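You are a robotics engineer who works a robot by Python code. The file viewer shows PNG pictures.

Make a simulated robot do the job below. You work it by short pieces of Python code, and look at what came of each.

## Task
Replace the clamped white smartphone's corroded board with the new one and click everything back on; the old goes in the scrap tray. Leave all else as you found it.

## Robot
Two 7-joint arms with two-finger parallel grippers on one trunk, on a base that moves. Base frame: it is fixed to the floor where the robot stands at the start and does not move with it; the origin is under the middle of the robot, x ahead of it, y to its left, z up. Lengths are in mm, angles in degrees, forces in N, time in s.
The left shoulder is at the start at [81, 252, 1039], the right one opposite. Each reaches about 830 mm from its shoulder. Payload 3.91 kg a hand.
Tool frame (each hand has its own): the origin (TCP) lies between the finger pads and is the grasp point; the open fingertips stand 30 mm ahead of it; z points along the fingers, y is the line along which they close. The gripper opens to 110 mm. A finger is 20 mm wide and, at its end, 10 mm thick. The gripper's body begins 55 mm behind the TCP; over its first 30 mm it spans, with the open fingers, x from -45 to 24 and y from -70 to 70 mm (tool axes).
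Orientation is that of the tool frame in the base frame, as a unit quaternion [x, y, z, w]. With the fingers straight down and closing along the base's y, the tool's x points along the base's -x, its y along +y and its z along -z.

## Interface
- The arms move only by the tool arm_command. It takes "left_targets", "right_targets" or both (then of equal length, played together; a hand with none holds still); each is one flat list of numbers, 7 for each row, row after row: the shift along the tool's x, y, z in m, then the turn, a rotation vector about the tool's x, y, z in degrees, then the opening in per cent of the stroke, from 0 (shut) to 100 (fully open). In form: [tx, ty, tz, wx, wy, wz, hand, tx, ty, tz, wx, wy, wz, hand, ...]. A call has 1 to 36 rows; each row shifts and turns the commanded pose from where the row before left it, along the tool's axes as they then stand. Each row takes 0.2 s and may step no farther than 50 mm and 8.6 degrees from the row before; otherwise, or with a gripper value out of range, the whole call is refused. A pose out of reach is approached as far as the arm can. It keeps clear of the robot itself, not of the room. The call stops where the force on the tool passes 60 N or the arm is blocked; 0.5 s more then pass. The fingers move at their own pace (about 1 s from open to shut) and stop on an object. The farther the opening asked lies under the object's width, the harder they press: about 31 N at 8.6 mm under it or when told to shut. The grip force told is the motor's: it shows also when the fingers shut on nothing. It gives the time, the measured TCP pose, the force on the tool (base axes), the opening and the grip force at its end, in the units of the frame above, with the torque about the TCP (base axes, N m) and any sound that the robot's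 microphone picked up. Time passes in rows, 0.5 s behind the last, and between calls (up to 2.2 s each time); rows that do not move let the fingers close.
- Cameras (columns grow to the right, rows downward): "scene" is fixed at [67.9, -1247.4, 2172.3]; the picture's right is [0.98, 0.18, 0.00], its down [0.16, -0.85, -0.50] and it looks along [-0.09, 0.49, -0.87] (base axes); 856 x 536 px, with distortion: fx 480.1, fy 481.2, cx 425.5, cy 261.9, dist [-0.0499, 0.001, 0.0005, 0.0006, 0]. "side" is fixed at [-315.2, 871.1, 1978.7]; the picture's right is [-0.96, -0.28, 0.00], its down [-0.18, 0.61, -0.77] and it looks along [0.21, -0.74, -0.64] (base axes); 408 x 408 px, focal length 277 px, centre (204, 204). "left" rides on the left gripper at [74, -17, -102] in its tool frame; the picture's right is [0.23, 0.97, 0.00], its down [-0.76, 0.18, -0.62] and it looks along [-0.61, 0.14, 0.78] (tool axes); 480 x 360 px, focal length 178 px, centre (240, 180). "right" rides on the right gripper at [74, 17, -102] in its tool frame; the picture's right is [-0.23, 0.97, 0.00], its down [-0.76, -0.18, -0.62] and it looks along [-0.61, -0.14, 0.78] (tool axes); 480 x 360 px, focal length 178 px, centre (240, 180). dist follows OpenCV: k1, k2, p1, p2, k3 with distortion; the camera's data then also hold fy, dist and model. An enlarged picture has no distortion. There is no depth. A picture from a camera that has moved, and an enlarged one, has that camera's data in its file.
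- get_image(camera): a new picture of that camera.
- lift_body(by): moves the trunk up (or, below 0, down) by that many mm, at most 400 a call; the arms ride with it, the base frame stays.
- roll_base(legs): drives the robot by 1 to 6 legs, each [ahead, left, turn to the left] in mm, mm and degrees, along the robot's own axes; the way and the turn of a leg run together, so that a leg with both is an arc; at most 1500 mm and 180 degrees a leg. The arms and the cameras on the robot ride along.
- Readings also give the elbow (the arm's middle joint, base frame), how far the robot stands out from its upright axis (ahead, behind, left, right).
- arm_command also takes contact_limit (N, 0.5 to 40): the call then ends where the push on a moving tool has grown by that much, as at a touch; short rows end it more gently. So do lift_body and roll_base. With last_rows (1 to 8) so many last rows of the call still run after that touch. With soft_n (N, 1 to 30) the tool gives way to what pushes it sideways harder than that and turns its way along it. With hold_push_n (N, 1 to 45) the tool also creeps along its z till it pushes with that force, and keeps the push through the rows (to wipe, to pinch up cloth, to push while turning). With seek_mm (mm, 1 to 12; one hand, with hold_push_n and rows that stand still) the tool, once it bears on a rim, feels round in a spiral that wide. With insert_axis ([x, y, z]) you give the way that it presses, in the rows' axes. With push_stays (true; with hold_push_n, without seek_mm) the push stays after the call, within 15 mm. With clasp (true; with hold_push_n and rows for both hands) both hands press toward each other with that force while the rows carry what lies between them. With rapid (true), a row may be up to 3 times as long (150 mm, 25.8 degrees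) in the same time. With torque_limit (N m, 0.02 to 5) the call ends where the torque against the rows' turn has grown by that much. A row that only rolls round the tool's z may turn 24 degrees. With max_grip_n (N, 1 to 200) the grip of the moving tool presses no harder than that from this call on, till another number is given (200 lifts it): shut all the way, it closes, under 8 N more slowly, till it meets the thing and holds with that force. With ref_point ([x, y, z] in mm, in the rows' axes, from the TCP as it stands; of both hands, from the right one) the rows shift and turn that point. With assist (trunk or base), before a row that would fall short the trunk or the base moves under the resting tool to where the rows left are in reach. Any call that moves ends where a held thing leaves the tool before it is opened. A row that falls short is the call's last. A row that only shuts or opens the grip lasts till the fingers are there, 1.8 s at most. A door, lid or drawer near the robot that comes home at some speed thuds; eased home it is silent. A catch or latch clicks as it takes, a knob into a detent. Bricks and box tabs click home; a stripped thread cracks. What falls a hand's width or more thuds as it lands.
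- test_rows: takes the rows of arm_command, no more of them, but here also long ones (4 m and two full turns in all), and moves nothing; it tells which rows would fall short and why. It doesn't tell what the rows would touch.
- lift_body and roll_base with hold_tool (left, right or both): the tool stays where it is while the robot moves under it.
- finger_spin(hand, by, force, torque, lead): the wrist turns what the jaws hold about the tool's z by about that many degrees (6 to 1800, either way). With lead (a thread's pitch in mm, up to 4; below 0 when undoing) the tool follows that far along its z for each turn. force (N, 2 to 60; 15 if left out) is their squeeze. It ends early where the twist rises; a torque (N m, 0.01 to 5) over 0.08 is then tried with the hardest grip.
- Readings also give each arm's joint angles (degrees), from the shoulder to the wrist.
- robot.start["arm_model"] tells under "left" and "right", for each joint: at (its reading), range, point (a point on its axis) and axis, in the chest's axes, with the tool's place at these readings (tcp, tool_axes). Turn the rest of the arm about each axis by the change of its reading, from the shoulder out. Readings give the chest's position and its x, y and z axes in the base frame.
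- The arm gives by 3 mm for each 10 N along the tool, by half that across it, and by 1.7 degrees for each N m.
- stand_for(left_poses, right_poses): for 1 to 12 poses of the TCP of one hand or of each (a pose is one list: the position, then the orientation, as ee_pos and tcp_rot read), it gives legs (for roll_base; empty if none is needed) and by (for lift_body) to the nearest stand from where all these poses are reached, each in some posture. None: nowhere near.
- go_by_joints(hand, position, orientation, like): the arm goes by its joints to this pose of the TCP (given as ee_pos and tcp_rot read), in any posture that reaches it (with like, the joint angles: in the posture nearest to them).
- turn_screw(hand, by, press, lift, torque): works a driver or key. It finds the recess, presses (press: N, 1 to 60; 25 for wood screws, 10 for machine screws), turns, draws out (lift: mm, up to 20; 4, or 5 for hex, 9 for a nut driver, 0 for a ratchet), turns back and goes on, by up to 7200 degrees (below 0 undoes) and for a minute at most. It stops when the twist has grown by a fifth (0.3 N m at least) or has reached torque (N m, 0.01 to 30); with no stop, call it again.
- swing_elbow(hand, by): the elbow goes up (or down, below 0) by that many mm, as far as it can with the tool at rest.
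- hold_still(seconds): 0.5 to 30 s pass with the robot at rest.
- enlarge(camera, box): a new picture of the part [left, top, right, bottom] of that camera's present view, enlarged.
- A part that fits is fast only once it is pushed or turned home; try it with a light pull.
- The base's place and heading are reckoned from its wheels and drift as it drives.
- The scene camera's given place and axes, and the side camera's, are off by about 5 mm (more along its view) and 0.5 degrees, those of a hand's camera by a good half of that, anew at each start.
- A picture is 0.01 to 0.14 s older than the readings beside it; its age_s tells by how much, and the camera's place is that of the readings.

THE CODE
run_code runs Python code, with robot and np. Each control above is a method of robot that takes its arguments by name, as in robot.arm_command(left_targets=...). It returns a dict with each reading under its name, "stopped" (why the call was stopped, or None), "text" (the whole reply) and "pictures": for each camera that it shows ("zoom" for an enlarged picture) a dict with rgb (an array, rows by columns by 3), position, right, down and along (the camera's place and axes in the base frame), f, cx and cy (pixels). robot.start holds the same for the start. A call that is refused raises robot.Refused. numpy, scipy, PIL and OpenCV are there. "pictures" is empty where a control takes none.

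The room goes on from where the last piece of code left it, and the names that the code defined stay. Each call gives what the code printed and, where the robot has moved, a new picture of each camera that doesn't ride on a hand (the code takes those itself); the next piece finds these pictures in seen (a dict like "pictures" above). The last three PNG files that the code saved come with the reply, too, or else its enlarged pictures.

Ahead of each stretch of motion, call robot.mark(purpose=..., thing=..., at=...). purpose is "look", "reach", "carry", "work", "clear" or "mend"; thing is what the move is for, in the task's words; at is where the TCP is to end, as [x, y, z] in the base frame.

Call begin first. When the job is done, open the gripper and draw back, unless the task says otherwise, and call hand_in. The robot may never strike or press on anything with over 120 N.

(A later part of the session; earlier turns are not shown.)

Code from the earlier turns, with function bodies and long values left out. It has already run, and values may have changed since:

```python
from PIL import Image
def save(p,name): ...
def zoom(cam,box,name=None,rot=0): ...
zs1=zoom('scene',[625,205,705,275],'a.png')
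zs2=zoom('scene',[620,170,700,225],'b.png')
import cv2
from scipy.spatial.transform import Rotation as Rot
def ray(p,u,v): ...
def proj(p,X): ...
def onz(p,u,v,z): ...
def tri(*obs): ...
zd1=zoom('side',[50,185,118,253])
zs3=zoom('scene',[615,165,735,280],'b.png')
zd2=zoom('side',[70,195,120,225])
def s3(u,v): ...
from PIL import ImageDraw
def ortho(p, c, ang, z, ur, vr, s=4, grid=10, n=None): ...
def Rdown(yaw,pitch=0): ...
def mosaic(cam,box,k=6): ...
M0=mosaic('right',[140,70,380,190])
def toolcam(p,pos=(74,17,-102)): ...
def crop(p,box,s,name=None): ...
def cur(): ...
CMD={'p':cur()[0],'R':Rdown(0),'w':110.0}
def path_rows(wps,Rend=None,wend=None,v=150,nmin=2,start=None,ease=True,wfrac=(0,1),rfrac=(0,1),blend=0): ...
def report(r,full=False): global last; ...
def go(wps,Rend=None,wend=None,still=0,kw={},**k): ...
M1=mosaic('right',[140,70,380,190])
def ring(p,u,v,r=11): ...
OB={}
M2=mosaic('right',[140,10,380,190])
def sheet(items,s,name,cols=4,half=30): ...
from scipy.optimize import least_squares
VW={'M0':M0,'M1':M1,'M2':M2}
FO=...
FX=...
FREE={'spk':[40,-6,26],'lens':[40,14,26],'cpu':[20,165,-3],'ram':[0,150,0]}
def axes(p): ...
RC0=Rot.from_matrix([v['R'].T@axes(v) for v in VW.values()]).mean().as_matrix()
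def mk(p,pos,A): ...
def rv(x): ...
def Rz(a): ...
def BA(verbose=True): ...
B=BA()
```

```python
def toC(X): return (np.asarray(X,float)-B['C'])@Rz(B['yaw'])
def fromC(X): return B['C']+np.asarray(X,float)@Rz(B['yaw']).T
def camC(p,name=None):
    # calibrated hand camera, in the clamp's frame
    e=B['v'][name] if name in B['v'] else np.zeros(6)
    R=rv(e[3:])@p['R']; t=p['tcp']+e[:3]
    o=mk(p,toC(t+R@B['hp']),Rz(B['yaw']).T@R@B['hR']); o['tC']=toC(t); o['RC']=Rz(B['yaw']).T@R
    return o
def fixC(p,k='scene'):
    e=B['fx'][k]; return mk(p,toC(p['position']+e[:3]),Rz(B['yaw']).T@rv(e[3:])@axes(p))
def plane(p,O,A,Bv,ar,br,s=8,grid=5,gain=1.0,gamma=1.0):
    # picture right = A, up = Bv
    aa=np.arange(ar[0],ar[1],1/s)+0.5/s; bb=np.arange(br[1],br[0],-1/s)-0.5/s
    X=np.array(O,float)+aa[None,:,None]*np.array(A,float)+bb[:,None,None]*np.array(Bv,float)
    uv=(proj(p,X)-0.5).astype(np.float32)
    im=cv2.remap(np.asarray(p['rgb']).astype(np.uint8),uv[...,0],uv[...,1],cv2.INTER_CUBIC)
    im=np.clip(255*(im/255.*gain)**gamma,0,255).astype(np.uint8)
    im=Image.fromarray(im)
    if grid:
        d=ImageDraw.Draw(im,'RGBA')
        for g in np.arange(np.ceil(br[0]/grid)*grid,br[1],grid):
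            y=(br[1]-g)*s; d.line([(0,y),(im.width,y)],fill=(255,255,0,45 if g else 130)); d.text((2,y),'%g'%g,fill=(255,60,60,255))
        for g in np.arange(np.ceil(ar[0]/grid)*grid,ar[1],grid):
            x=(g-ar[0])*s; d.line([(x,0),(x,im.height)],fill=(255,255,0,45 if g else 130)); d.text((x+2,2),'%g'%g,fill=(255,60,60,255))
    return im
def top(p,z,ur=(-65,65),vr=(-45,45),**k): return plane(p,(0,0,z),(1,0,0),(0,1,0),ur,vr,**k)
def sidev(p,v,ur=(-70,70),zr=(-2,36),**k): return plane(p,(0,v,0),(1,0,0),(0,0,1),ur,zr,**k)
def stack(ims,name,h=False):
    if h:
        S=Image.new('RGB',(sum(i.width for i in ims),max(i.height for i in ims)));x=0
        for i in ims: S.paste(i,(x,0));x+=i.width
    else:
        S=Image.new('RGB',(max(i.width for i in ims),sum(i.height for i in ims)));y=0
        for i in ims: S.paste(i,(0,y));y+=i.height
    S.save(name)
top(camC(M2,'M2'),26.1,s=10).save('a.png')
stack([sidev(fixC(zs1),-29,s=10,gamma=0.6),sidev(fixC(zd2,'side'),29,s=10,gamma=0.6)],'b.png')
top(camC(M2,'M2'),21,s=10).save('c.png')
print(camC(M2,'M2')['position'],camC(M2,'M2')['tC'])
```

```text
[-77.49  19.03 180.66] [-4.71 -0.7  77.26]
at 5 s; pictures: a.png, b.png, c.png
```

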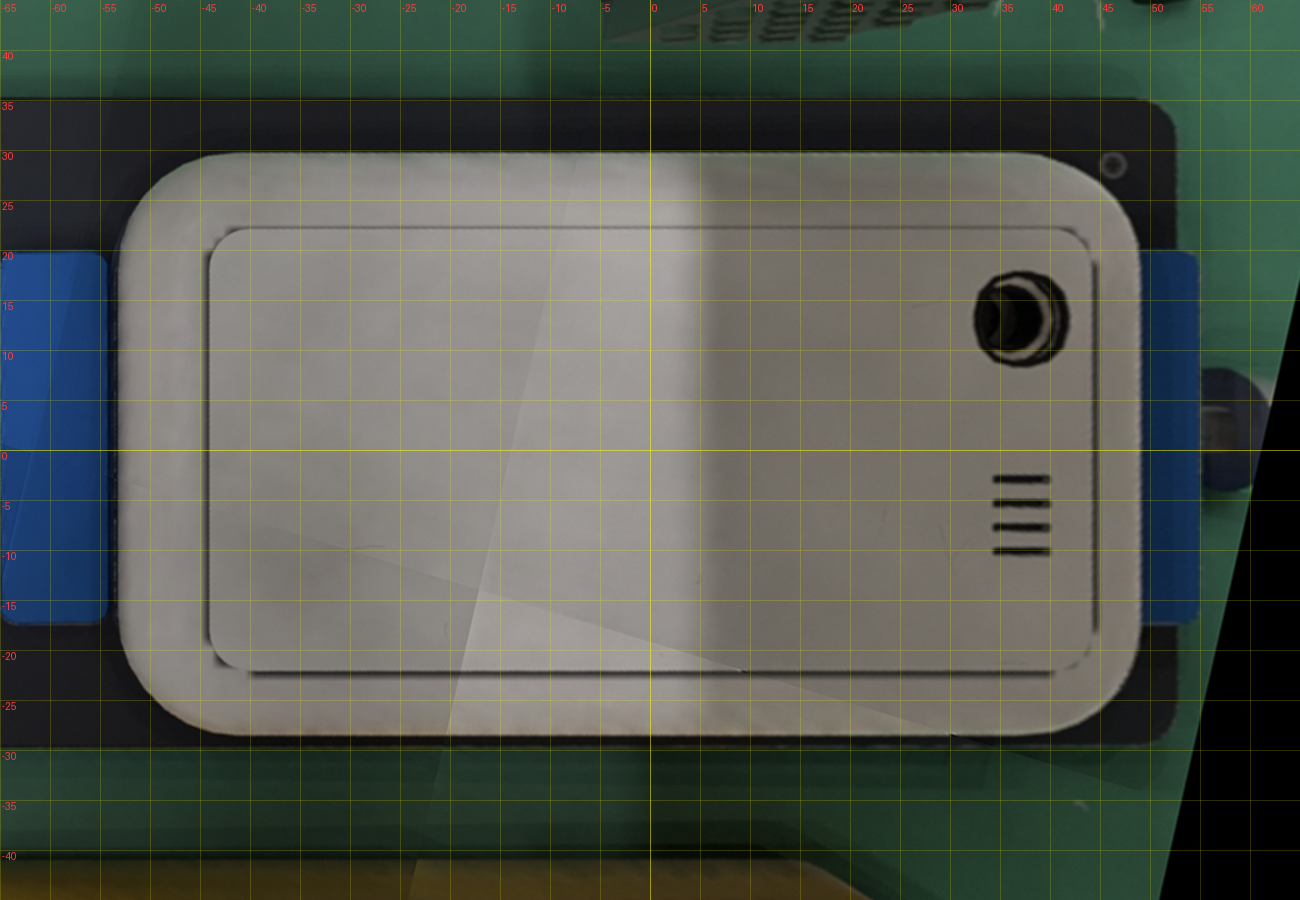

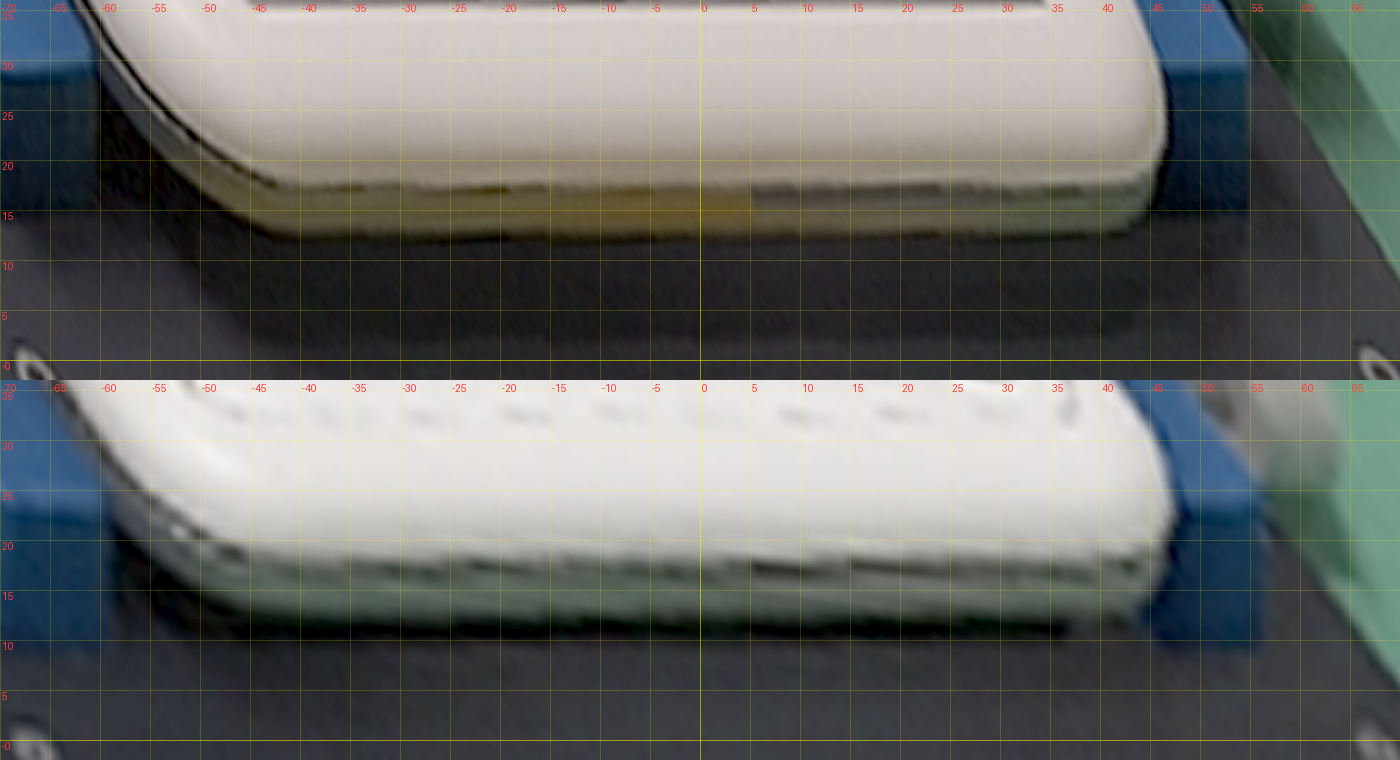

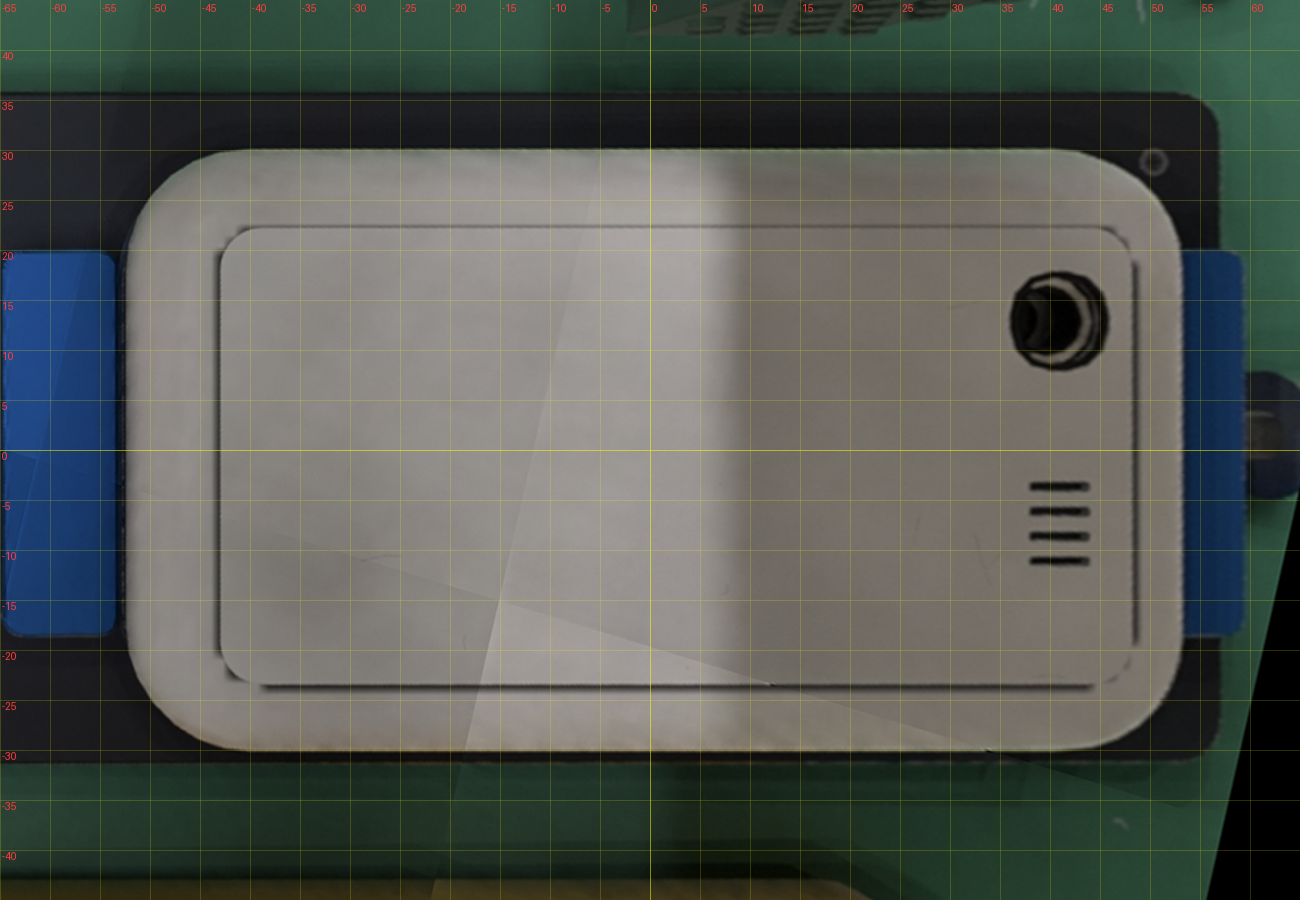

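```python
YAW=B['yaw']; RP=Rdown(YAW)
OFF=np.array([0,0,0.5])   # command minus reached
def T(u,v,ztip): return fromC([u,v,ztip+30])+OFF
def locate(p,use=('NL','NR','FL','FR'),extra={},quiet=False,show=None):
    c=camC(p); ob={}
    H,W=p['rgb'].shape[:2]
    for n in use:
        X=B['P'][n]; uv=proj(c,X); rad=p['f']*2.6/np.dot(X-c['position'],c['along'])
        if not(rad+12<uv[0]<W-rad-12 and rad+12<uv[1]<H-rad-12): continue
        a=ring(p,uv[0],uv[1],rad*1.25); ob[n]=(X,np.array(ring(p,a[0],a[1],rad)),0.4)
    ob.update(extra)
    def cam(e):
        R=rv(e[3:])@p['R']; t=p['tcp']+e[:3]
        o=mk(p,toC(t+R@B['hp']),Rz(B['yaw']).T@R@B['hR']); o['tC']=toC(t); o['RC']=Rz(B['yaw']).T@R; return o
    def res(e):
        c=cam(e)
        return np.concatenate([e[:3]/0.6,e[3:]/0.12]+[(proj(c,X)-uv)/s for X,uv,s in ob.values()])
    s=least_squares(res,np.zeros(6)); c=cam(s.x)
    tip=c['tC']+c['RC']@[0,0,30]
    if not quiet: print('tip in clamp frame',tip,'ypr',Rot.from_matrix(c['RC']@Rdown(0).as_matrix().T).as_euler('ZYX',degrees=True),'corr',s.x,'cost %.1f'%(2*s.cost),list(ob))
    if show: sheet([(p,*o[1]) for o in ob.values()],4,show)
    c['tip']=tip; c['ob']=ob
    return c
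def hand(box=(140,10,380,250)): return mosaic('right',list(box))
r=go([T(0,0,19.8)],RP,68,v=60)
M3=hand([140,0,380,240]); c3=locate(M3,('NL','NR')); save(M3,'a.png')
zs5=zoom('scene',[630,205,710,265],'b.png')
```

```text
t 6.9 p [ 690.7 -229.2  857.7] cmd [ 689.98 -229.12  857.51] ypr [ 8.83 -0.21 -0.25] F [0.5, -0.7, 0.0] T [-0.01, 0.03, -0.02] w 68.3 g 0.1 stop None ["right joints allow a turn about the tool's z of: [140.0, -210.0]"]
tip in clamp frame [ 0.07 -0.3  19.6 ] ypr [ 0.1  -0.23 -0.24] corr [-0.74 -0.1  -0.89  0.01 -0.01  0.03] cost 4.1 ['NL', 'NR']
at 7 s; pictures: scene, side, a.png, b.png
```

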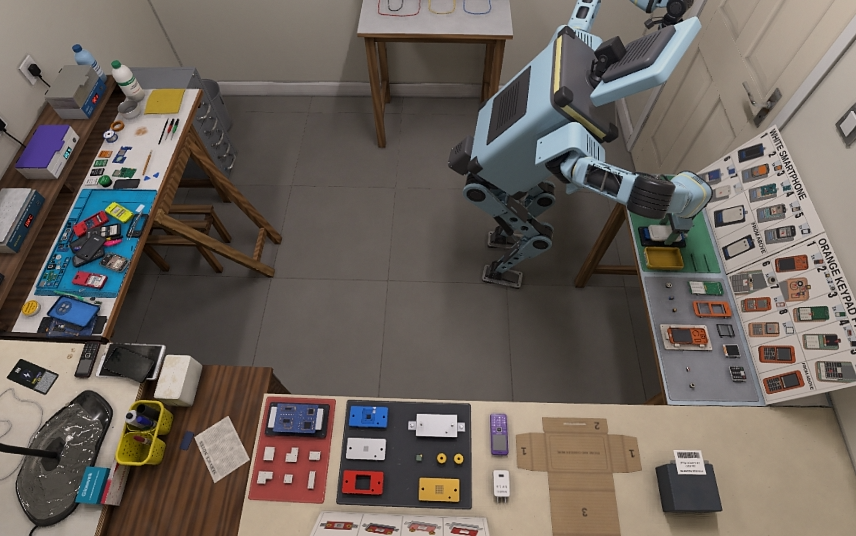

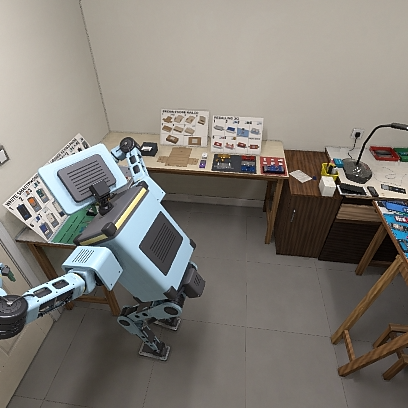

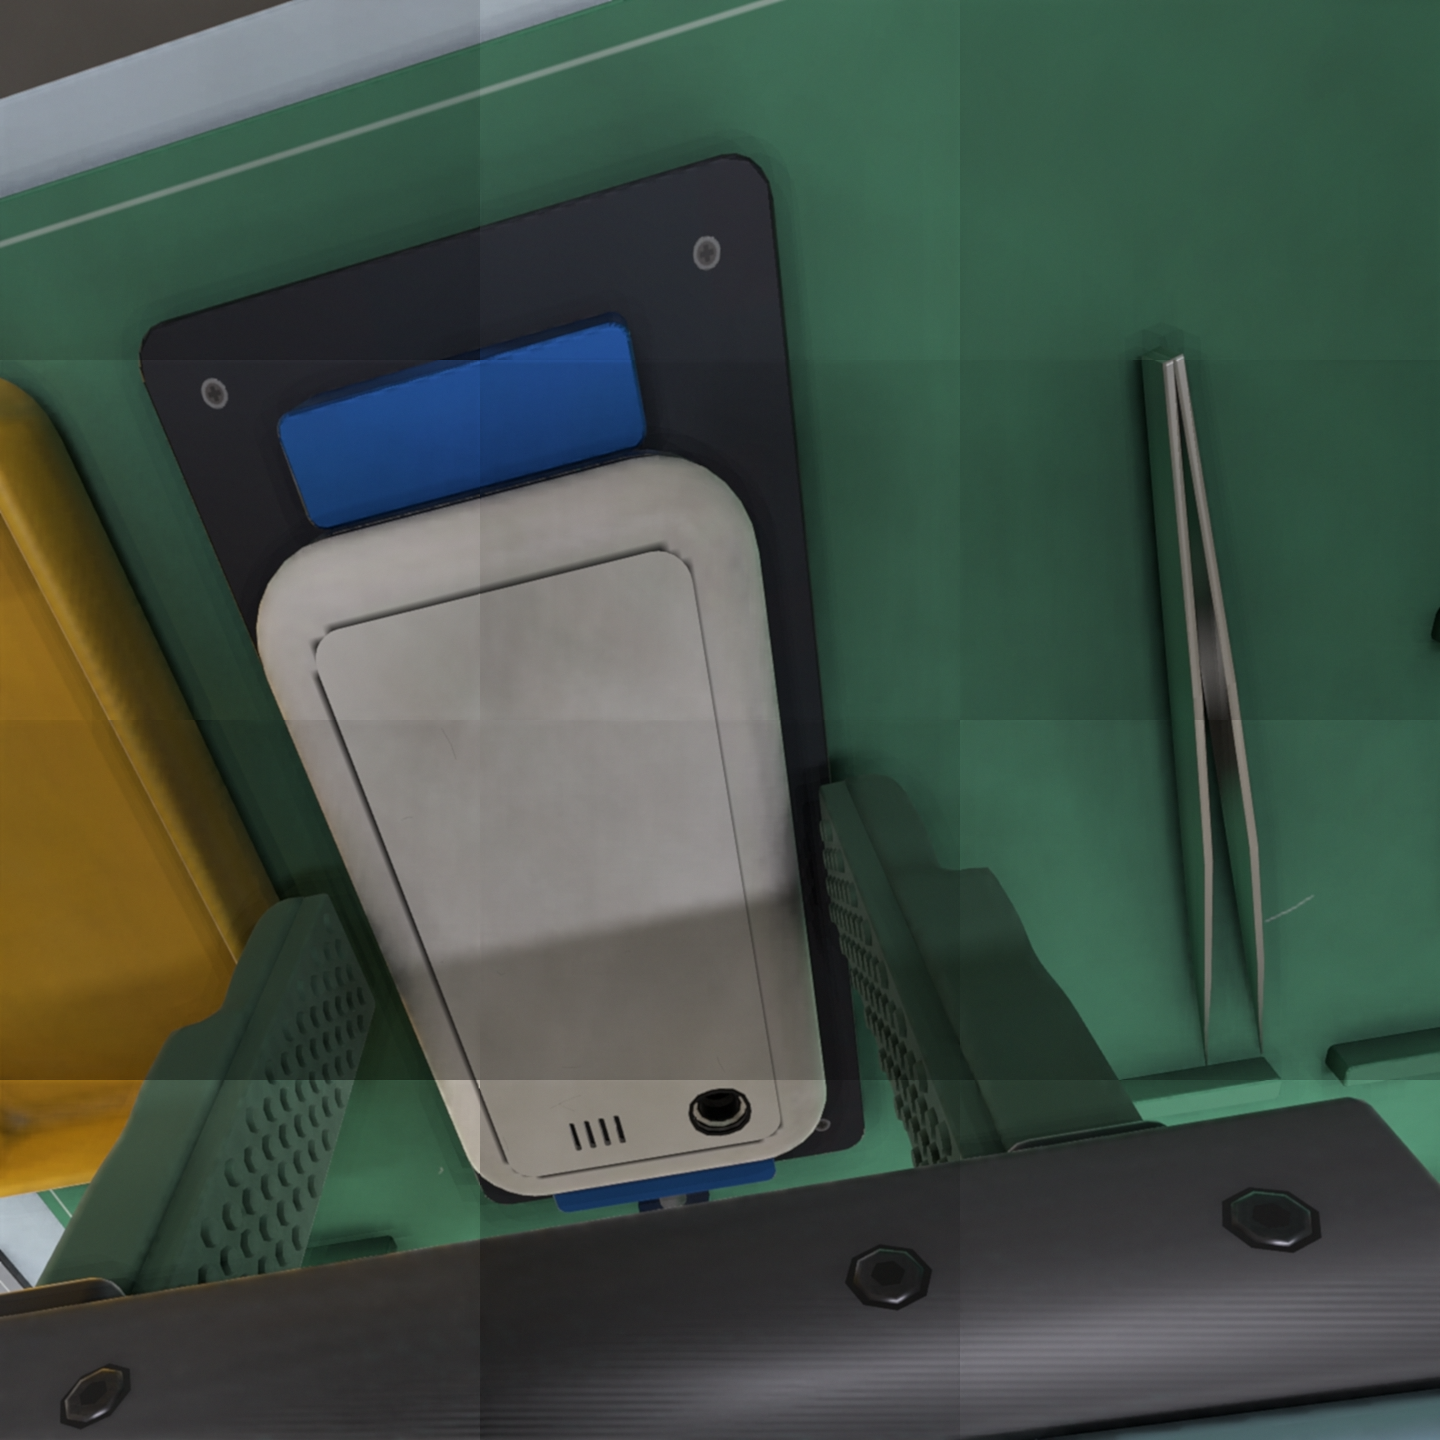

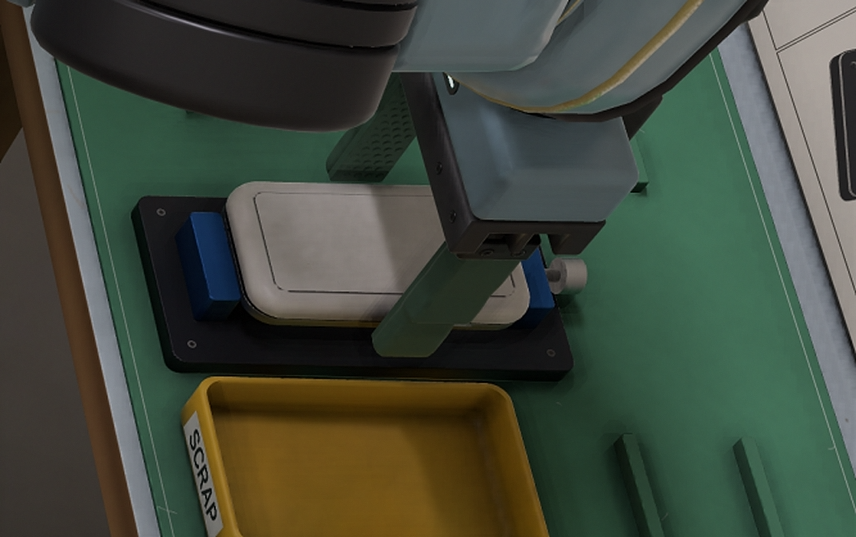

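```python
def grip(w,n=1,**kw):
    r=robot.arm_command(right_targets=[0,0,0,0,0,0,w/1.1]*n,**kw); CMD['w']=w; report(r); return r
grip(0,max_grip_n=28)
G1=hand([140,0,380,240]); g1=locate(G1,('NL','NR'))
robot.mark(purpose='work',thing='back cover: pull off',at=T(0,0,34).tolist())
r=go([T(0,0,34)],v=20)
M4=hand([140,0,380,240]); c4=locate(M4,('NL','NR')); save(M4,'a.png')
zs6=zoom('scene',[630,205,710,265],'b.png')
```

```text
t 7.7 p [ 690.4 -228.7  857.8] cmd [ 689.98 -229.12  857.51] ypr [ 8.83 -0.21 -0.25] F [0.6, 0.9, -0.2] T [-0.01, 0.01, -0.03] w 59.1 g 30.9 stop None ["right joints allow a turn about the tool's z of: [140.0, -210.0]"]
tip in clamp frame [-0.13  0.25 19.81] ypr [ 0.1  -0.22 -0.24] corr [-0.72 -0.09 -0.78  0.01 -0.01  0.03] cost 3.4 ['NL', 'NR']
t 9.2 p [ 691.  -229.3  872.4] cmd [ 689.98 -229.12  871.71] ypr [ 8.83 -0.21 -0.25] F [0.3, -0.3, 0.6] T [0.04, -0.02, 0.0] w 59.1 g 30.7 stop None ["right joints allow a turn about the tool's z of: [140.0, -210.0]", 'heard: pop']
tip in clamp frame [ 0.46  0.13 34.21] ypr [ 0.11 -0.23 -0.21] corr [-0.71  0.46 -0.98  0.04 -0.01  0.04] cost 5.2 ['NL', 'NR']
at 9 s; pictures: scene, side, a.png, b.png
```

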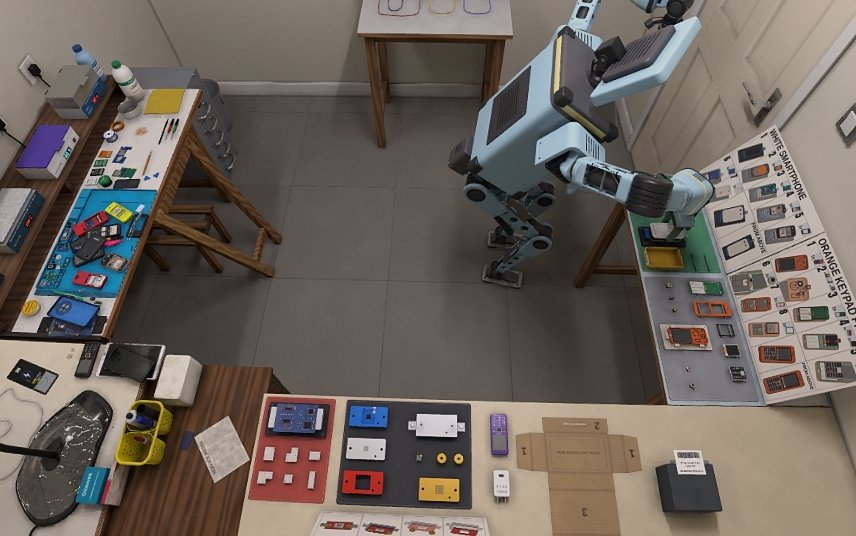

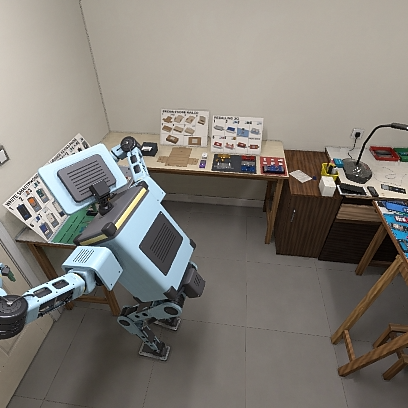

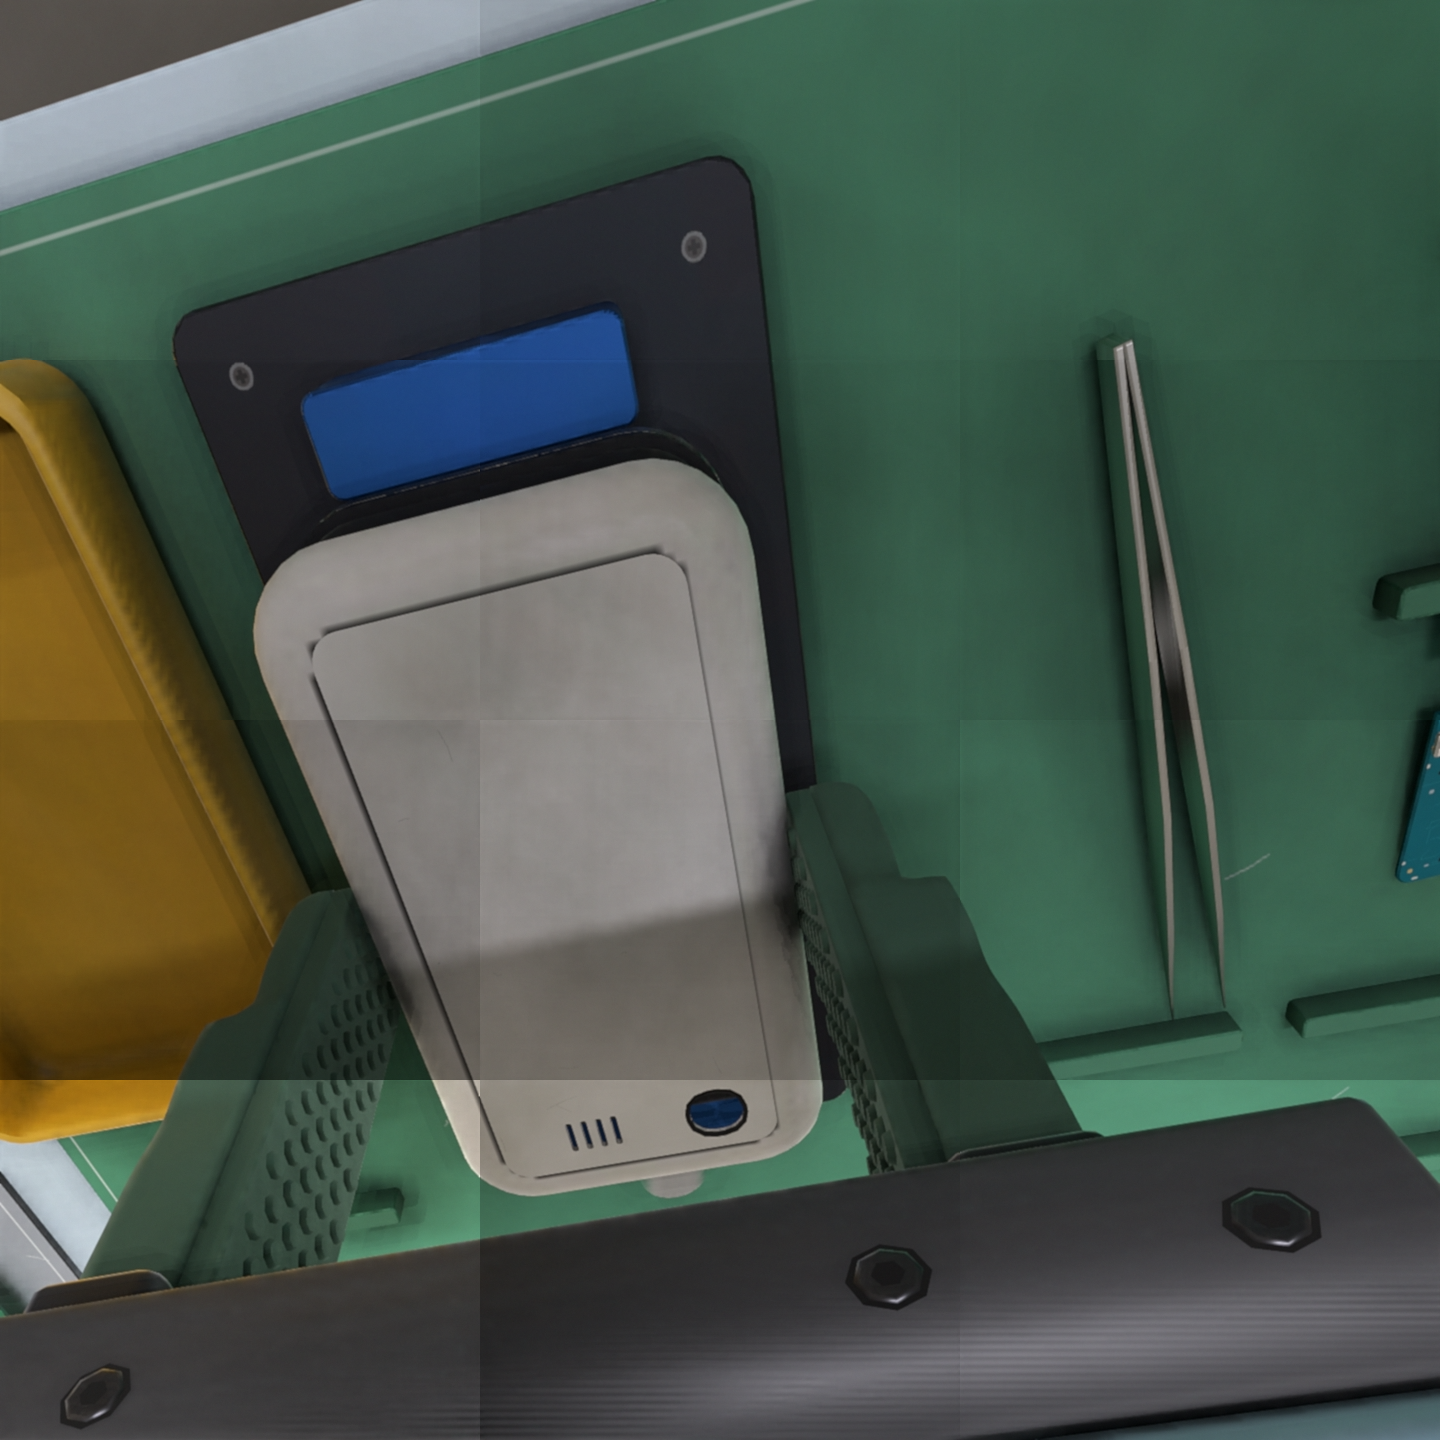

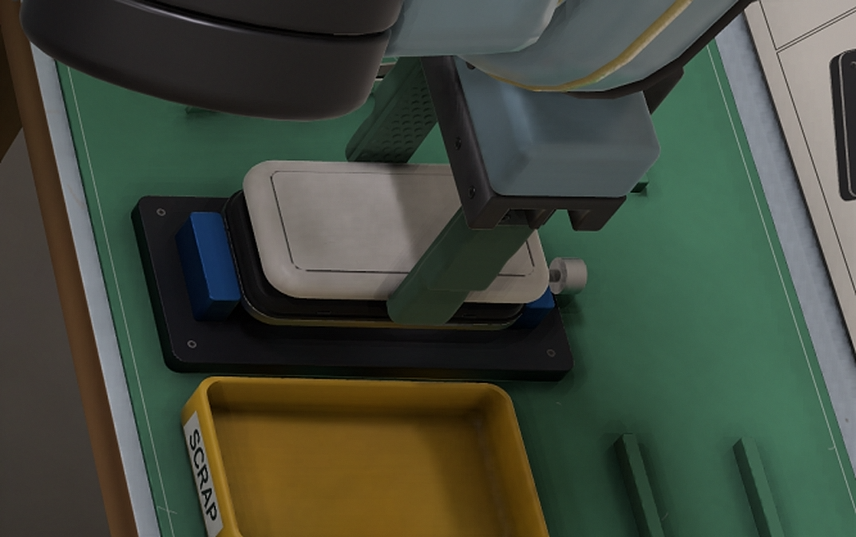

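```python
c0=camC(M0,'M0');c1=camC(M1,'M1');c2=camC(M2,'M2')
S1=fixC(zs1);S2=fixC(zs2);S3=fixC(zs3);D1=fixC(zd1,'side');D2=fixC(zd2,'side')
zr=-2.9
stack([top(c1,zr,(70,150),(-145,-50),s=7),top(S1,zr,(70,150),(-145,-50),s=7)],'a.png',h=True)
stack([top(c1,zr,(60,140),(35,200),s=6),top(S3,zr,(60,140),(35,200),s=6),top(D1,zr,(60,140),(35,200),s=6)],'b.png',h=True)
stack([top(c0,zr,(-60,140),(110,280),s=3.5,grid=10),top(S2,zr,(-60,140),(110,280),s=3.5,grid=10)],'c.png',h=True)
```

```text
at 9 s; pictures: a.png, b.png, c.png
```

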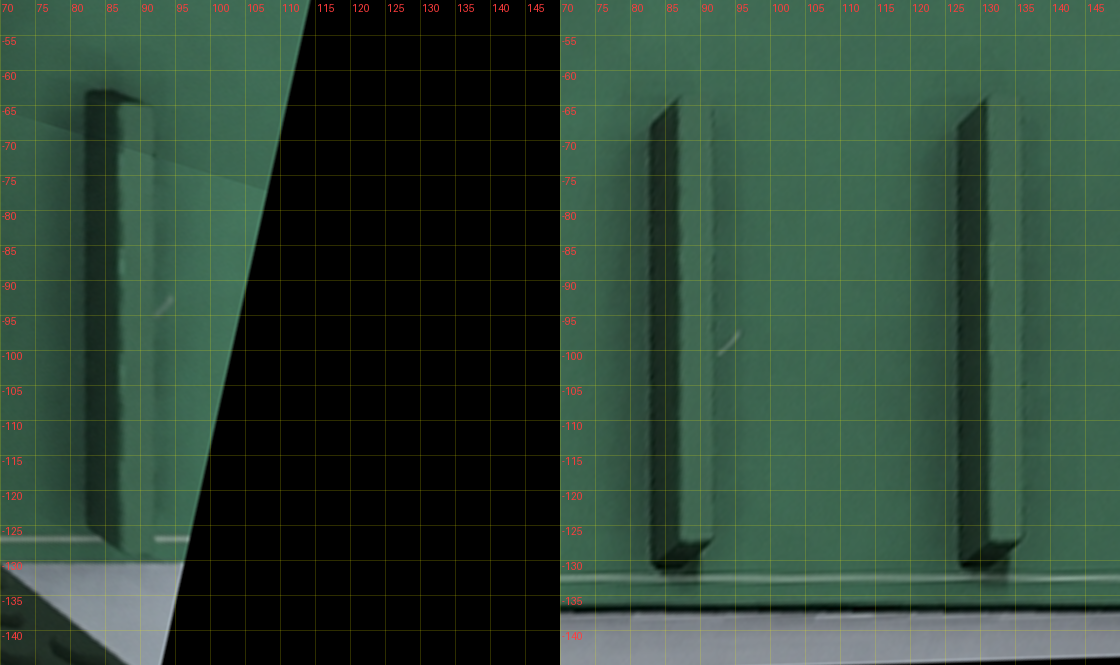

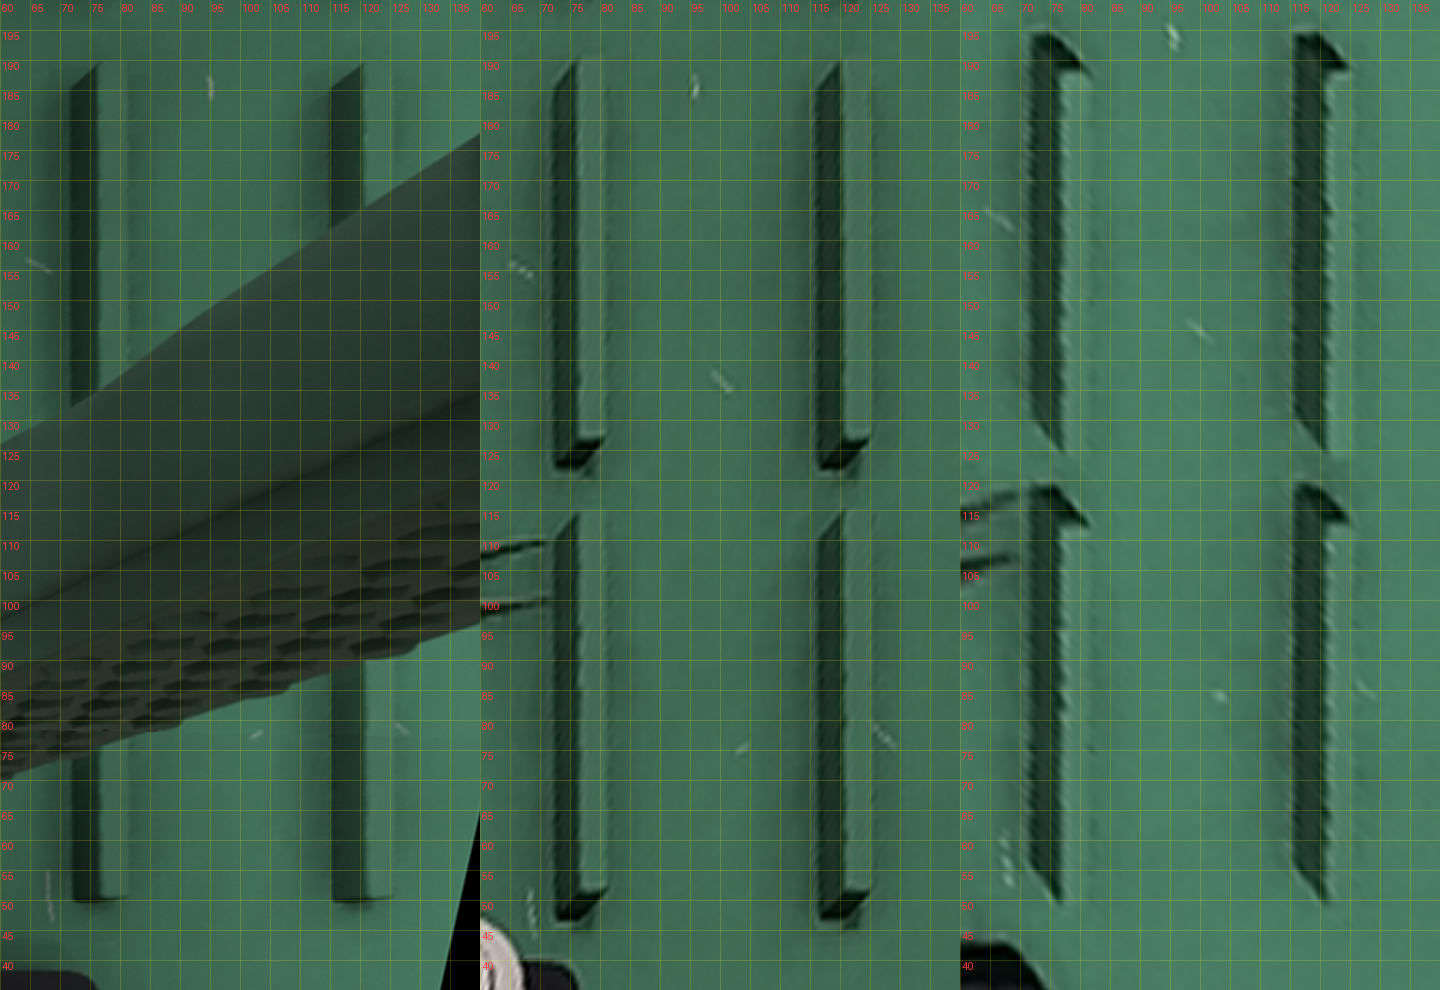

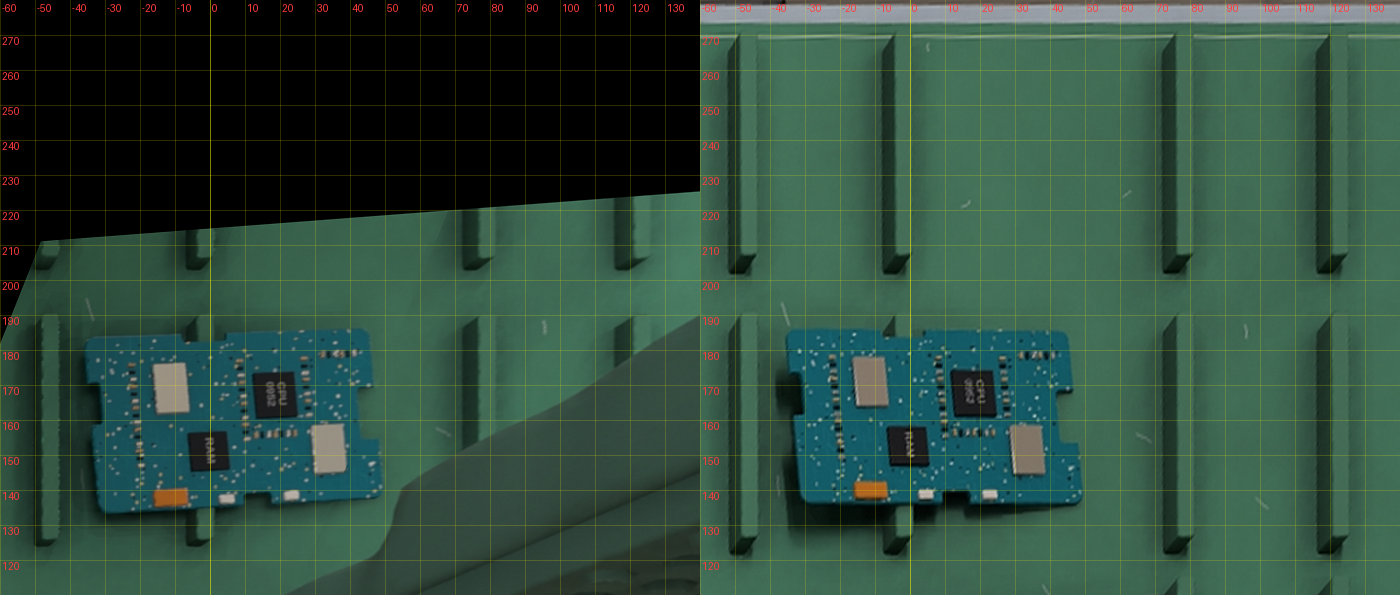

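```python
OFF=np.array([0,0,0.2])
SF=(110.5,-96.2)
robot.mark(purpose='carry',thing='back cover',at=T(*SF,0).tolist())
r=go([T(10,-8,46),T(SF[0]-4,SF[1]+3,40),T(*SF,4)],v=150,blend=25)
M5=hand([140,0,380,240]); c5=camC(M5); save(M5,'a.png'); print(c5['tC'])
top(c5,-1.5,(50,170),(-145,-50),s=8).save('b.png')
zs7=zoom('scene',[635,210,725,280],'c.png')
```

```text
t 11.4 p [ 815.3 -306.5  841.3] cmd [ 813.85 -307.36  841.41] ypr [ 8.83 -0.21 -0.25] F [0.8, 0.8, 0.5] T [-0.01, -0.02, -0.03] w 59.1 g 30.9 stop None ["right joints allow a turn about the tool's z of: [160.0, -190.0]"]
[112.07 -95.57  34.09]
at 11 s; pictures: scene, side, a.png, b.png, c.png
```

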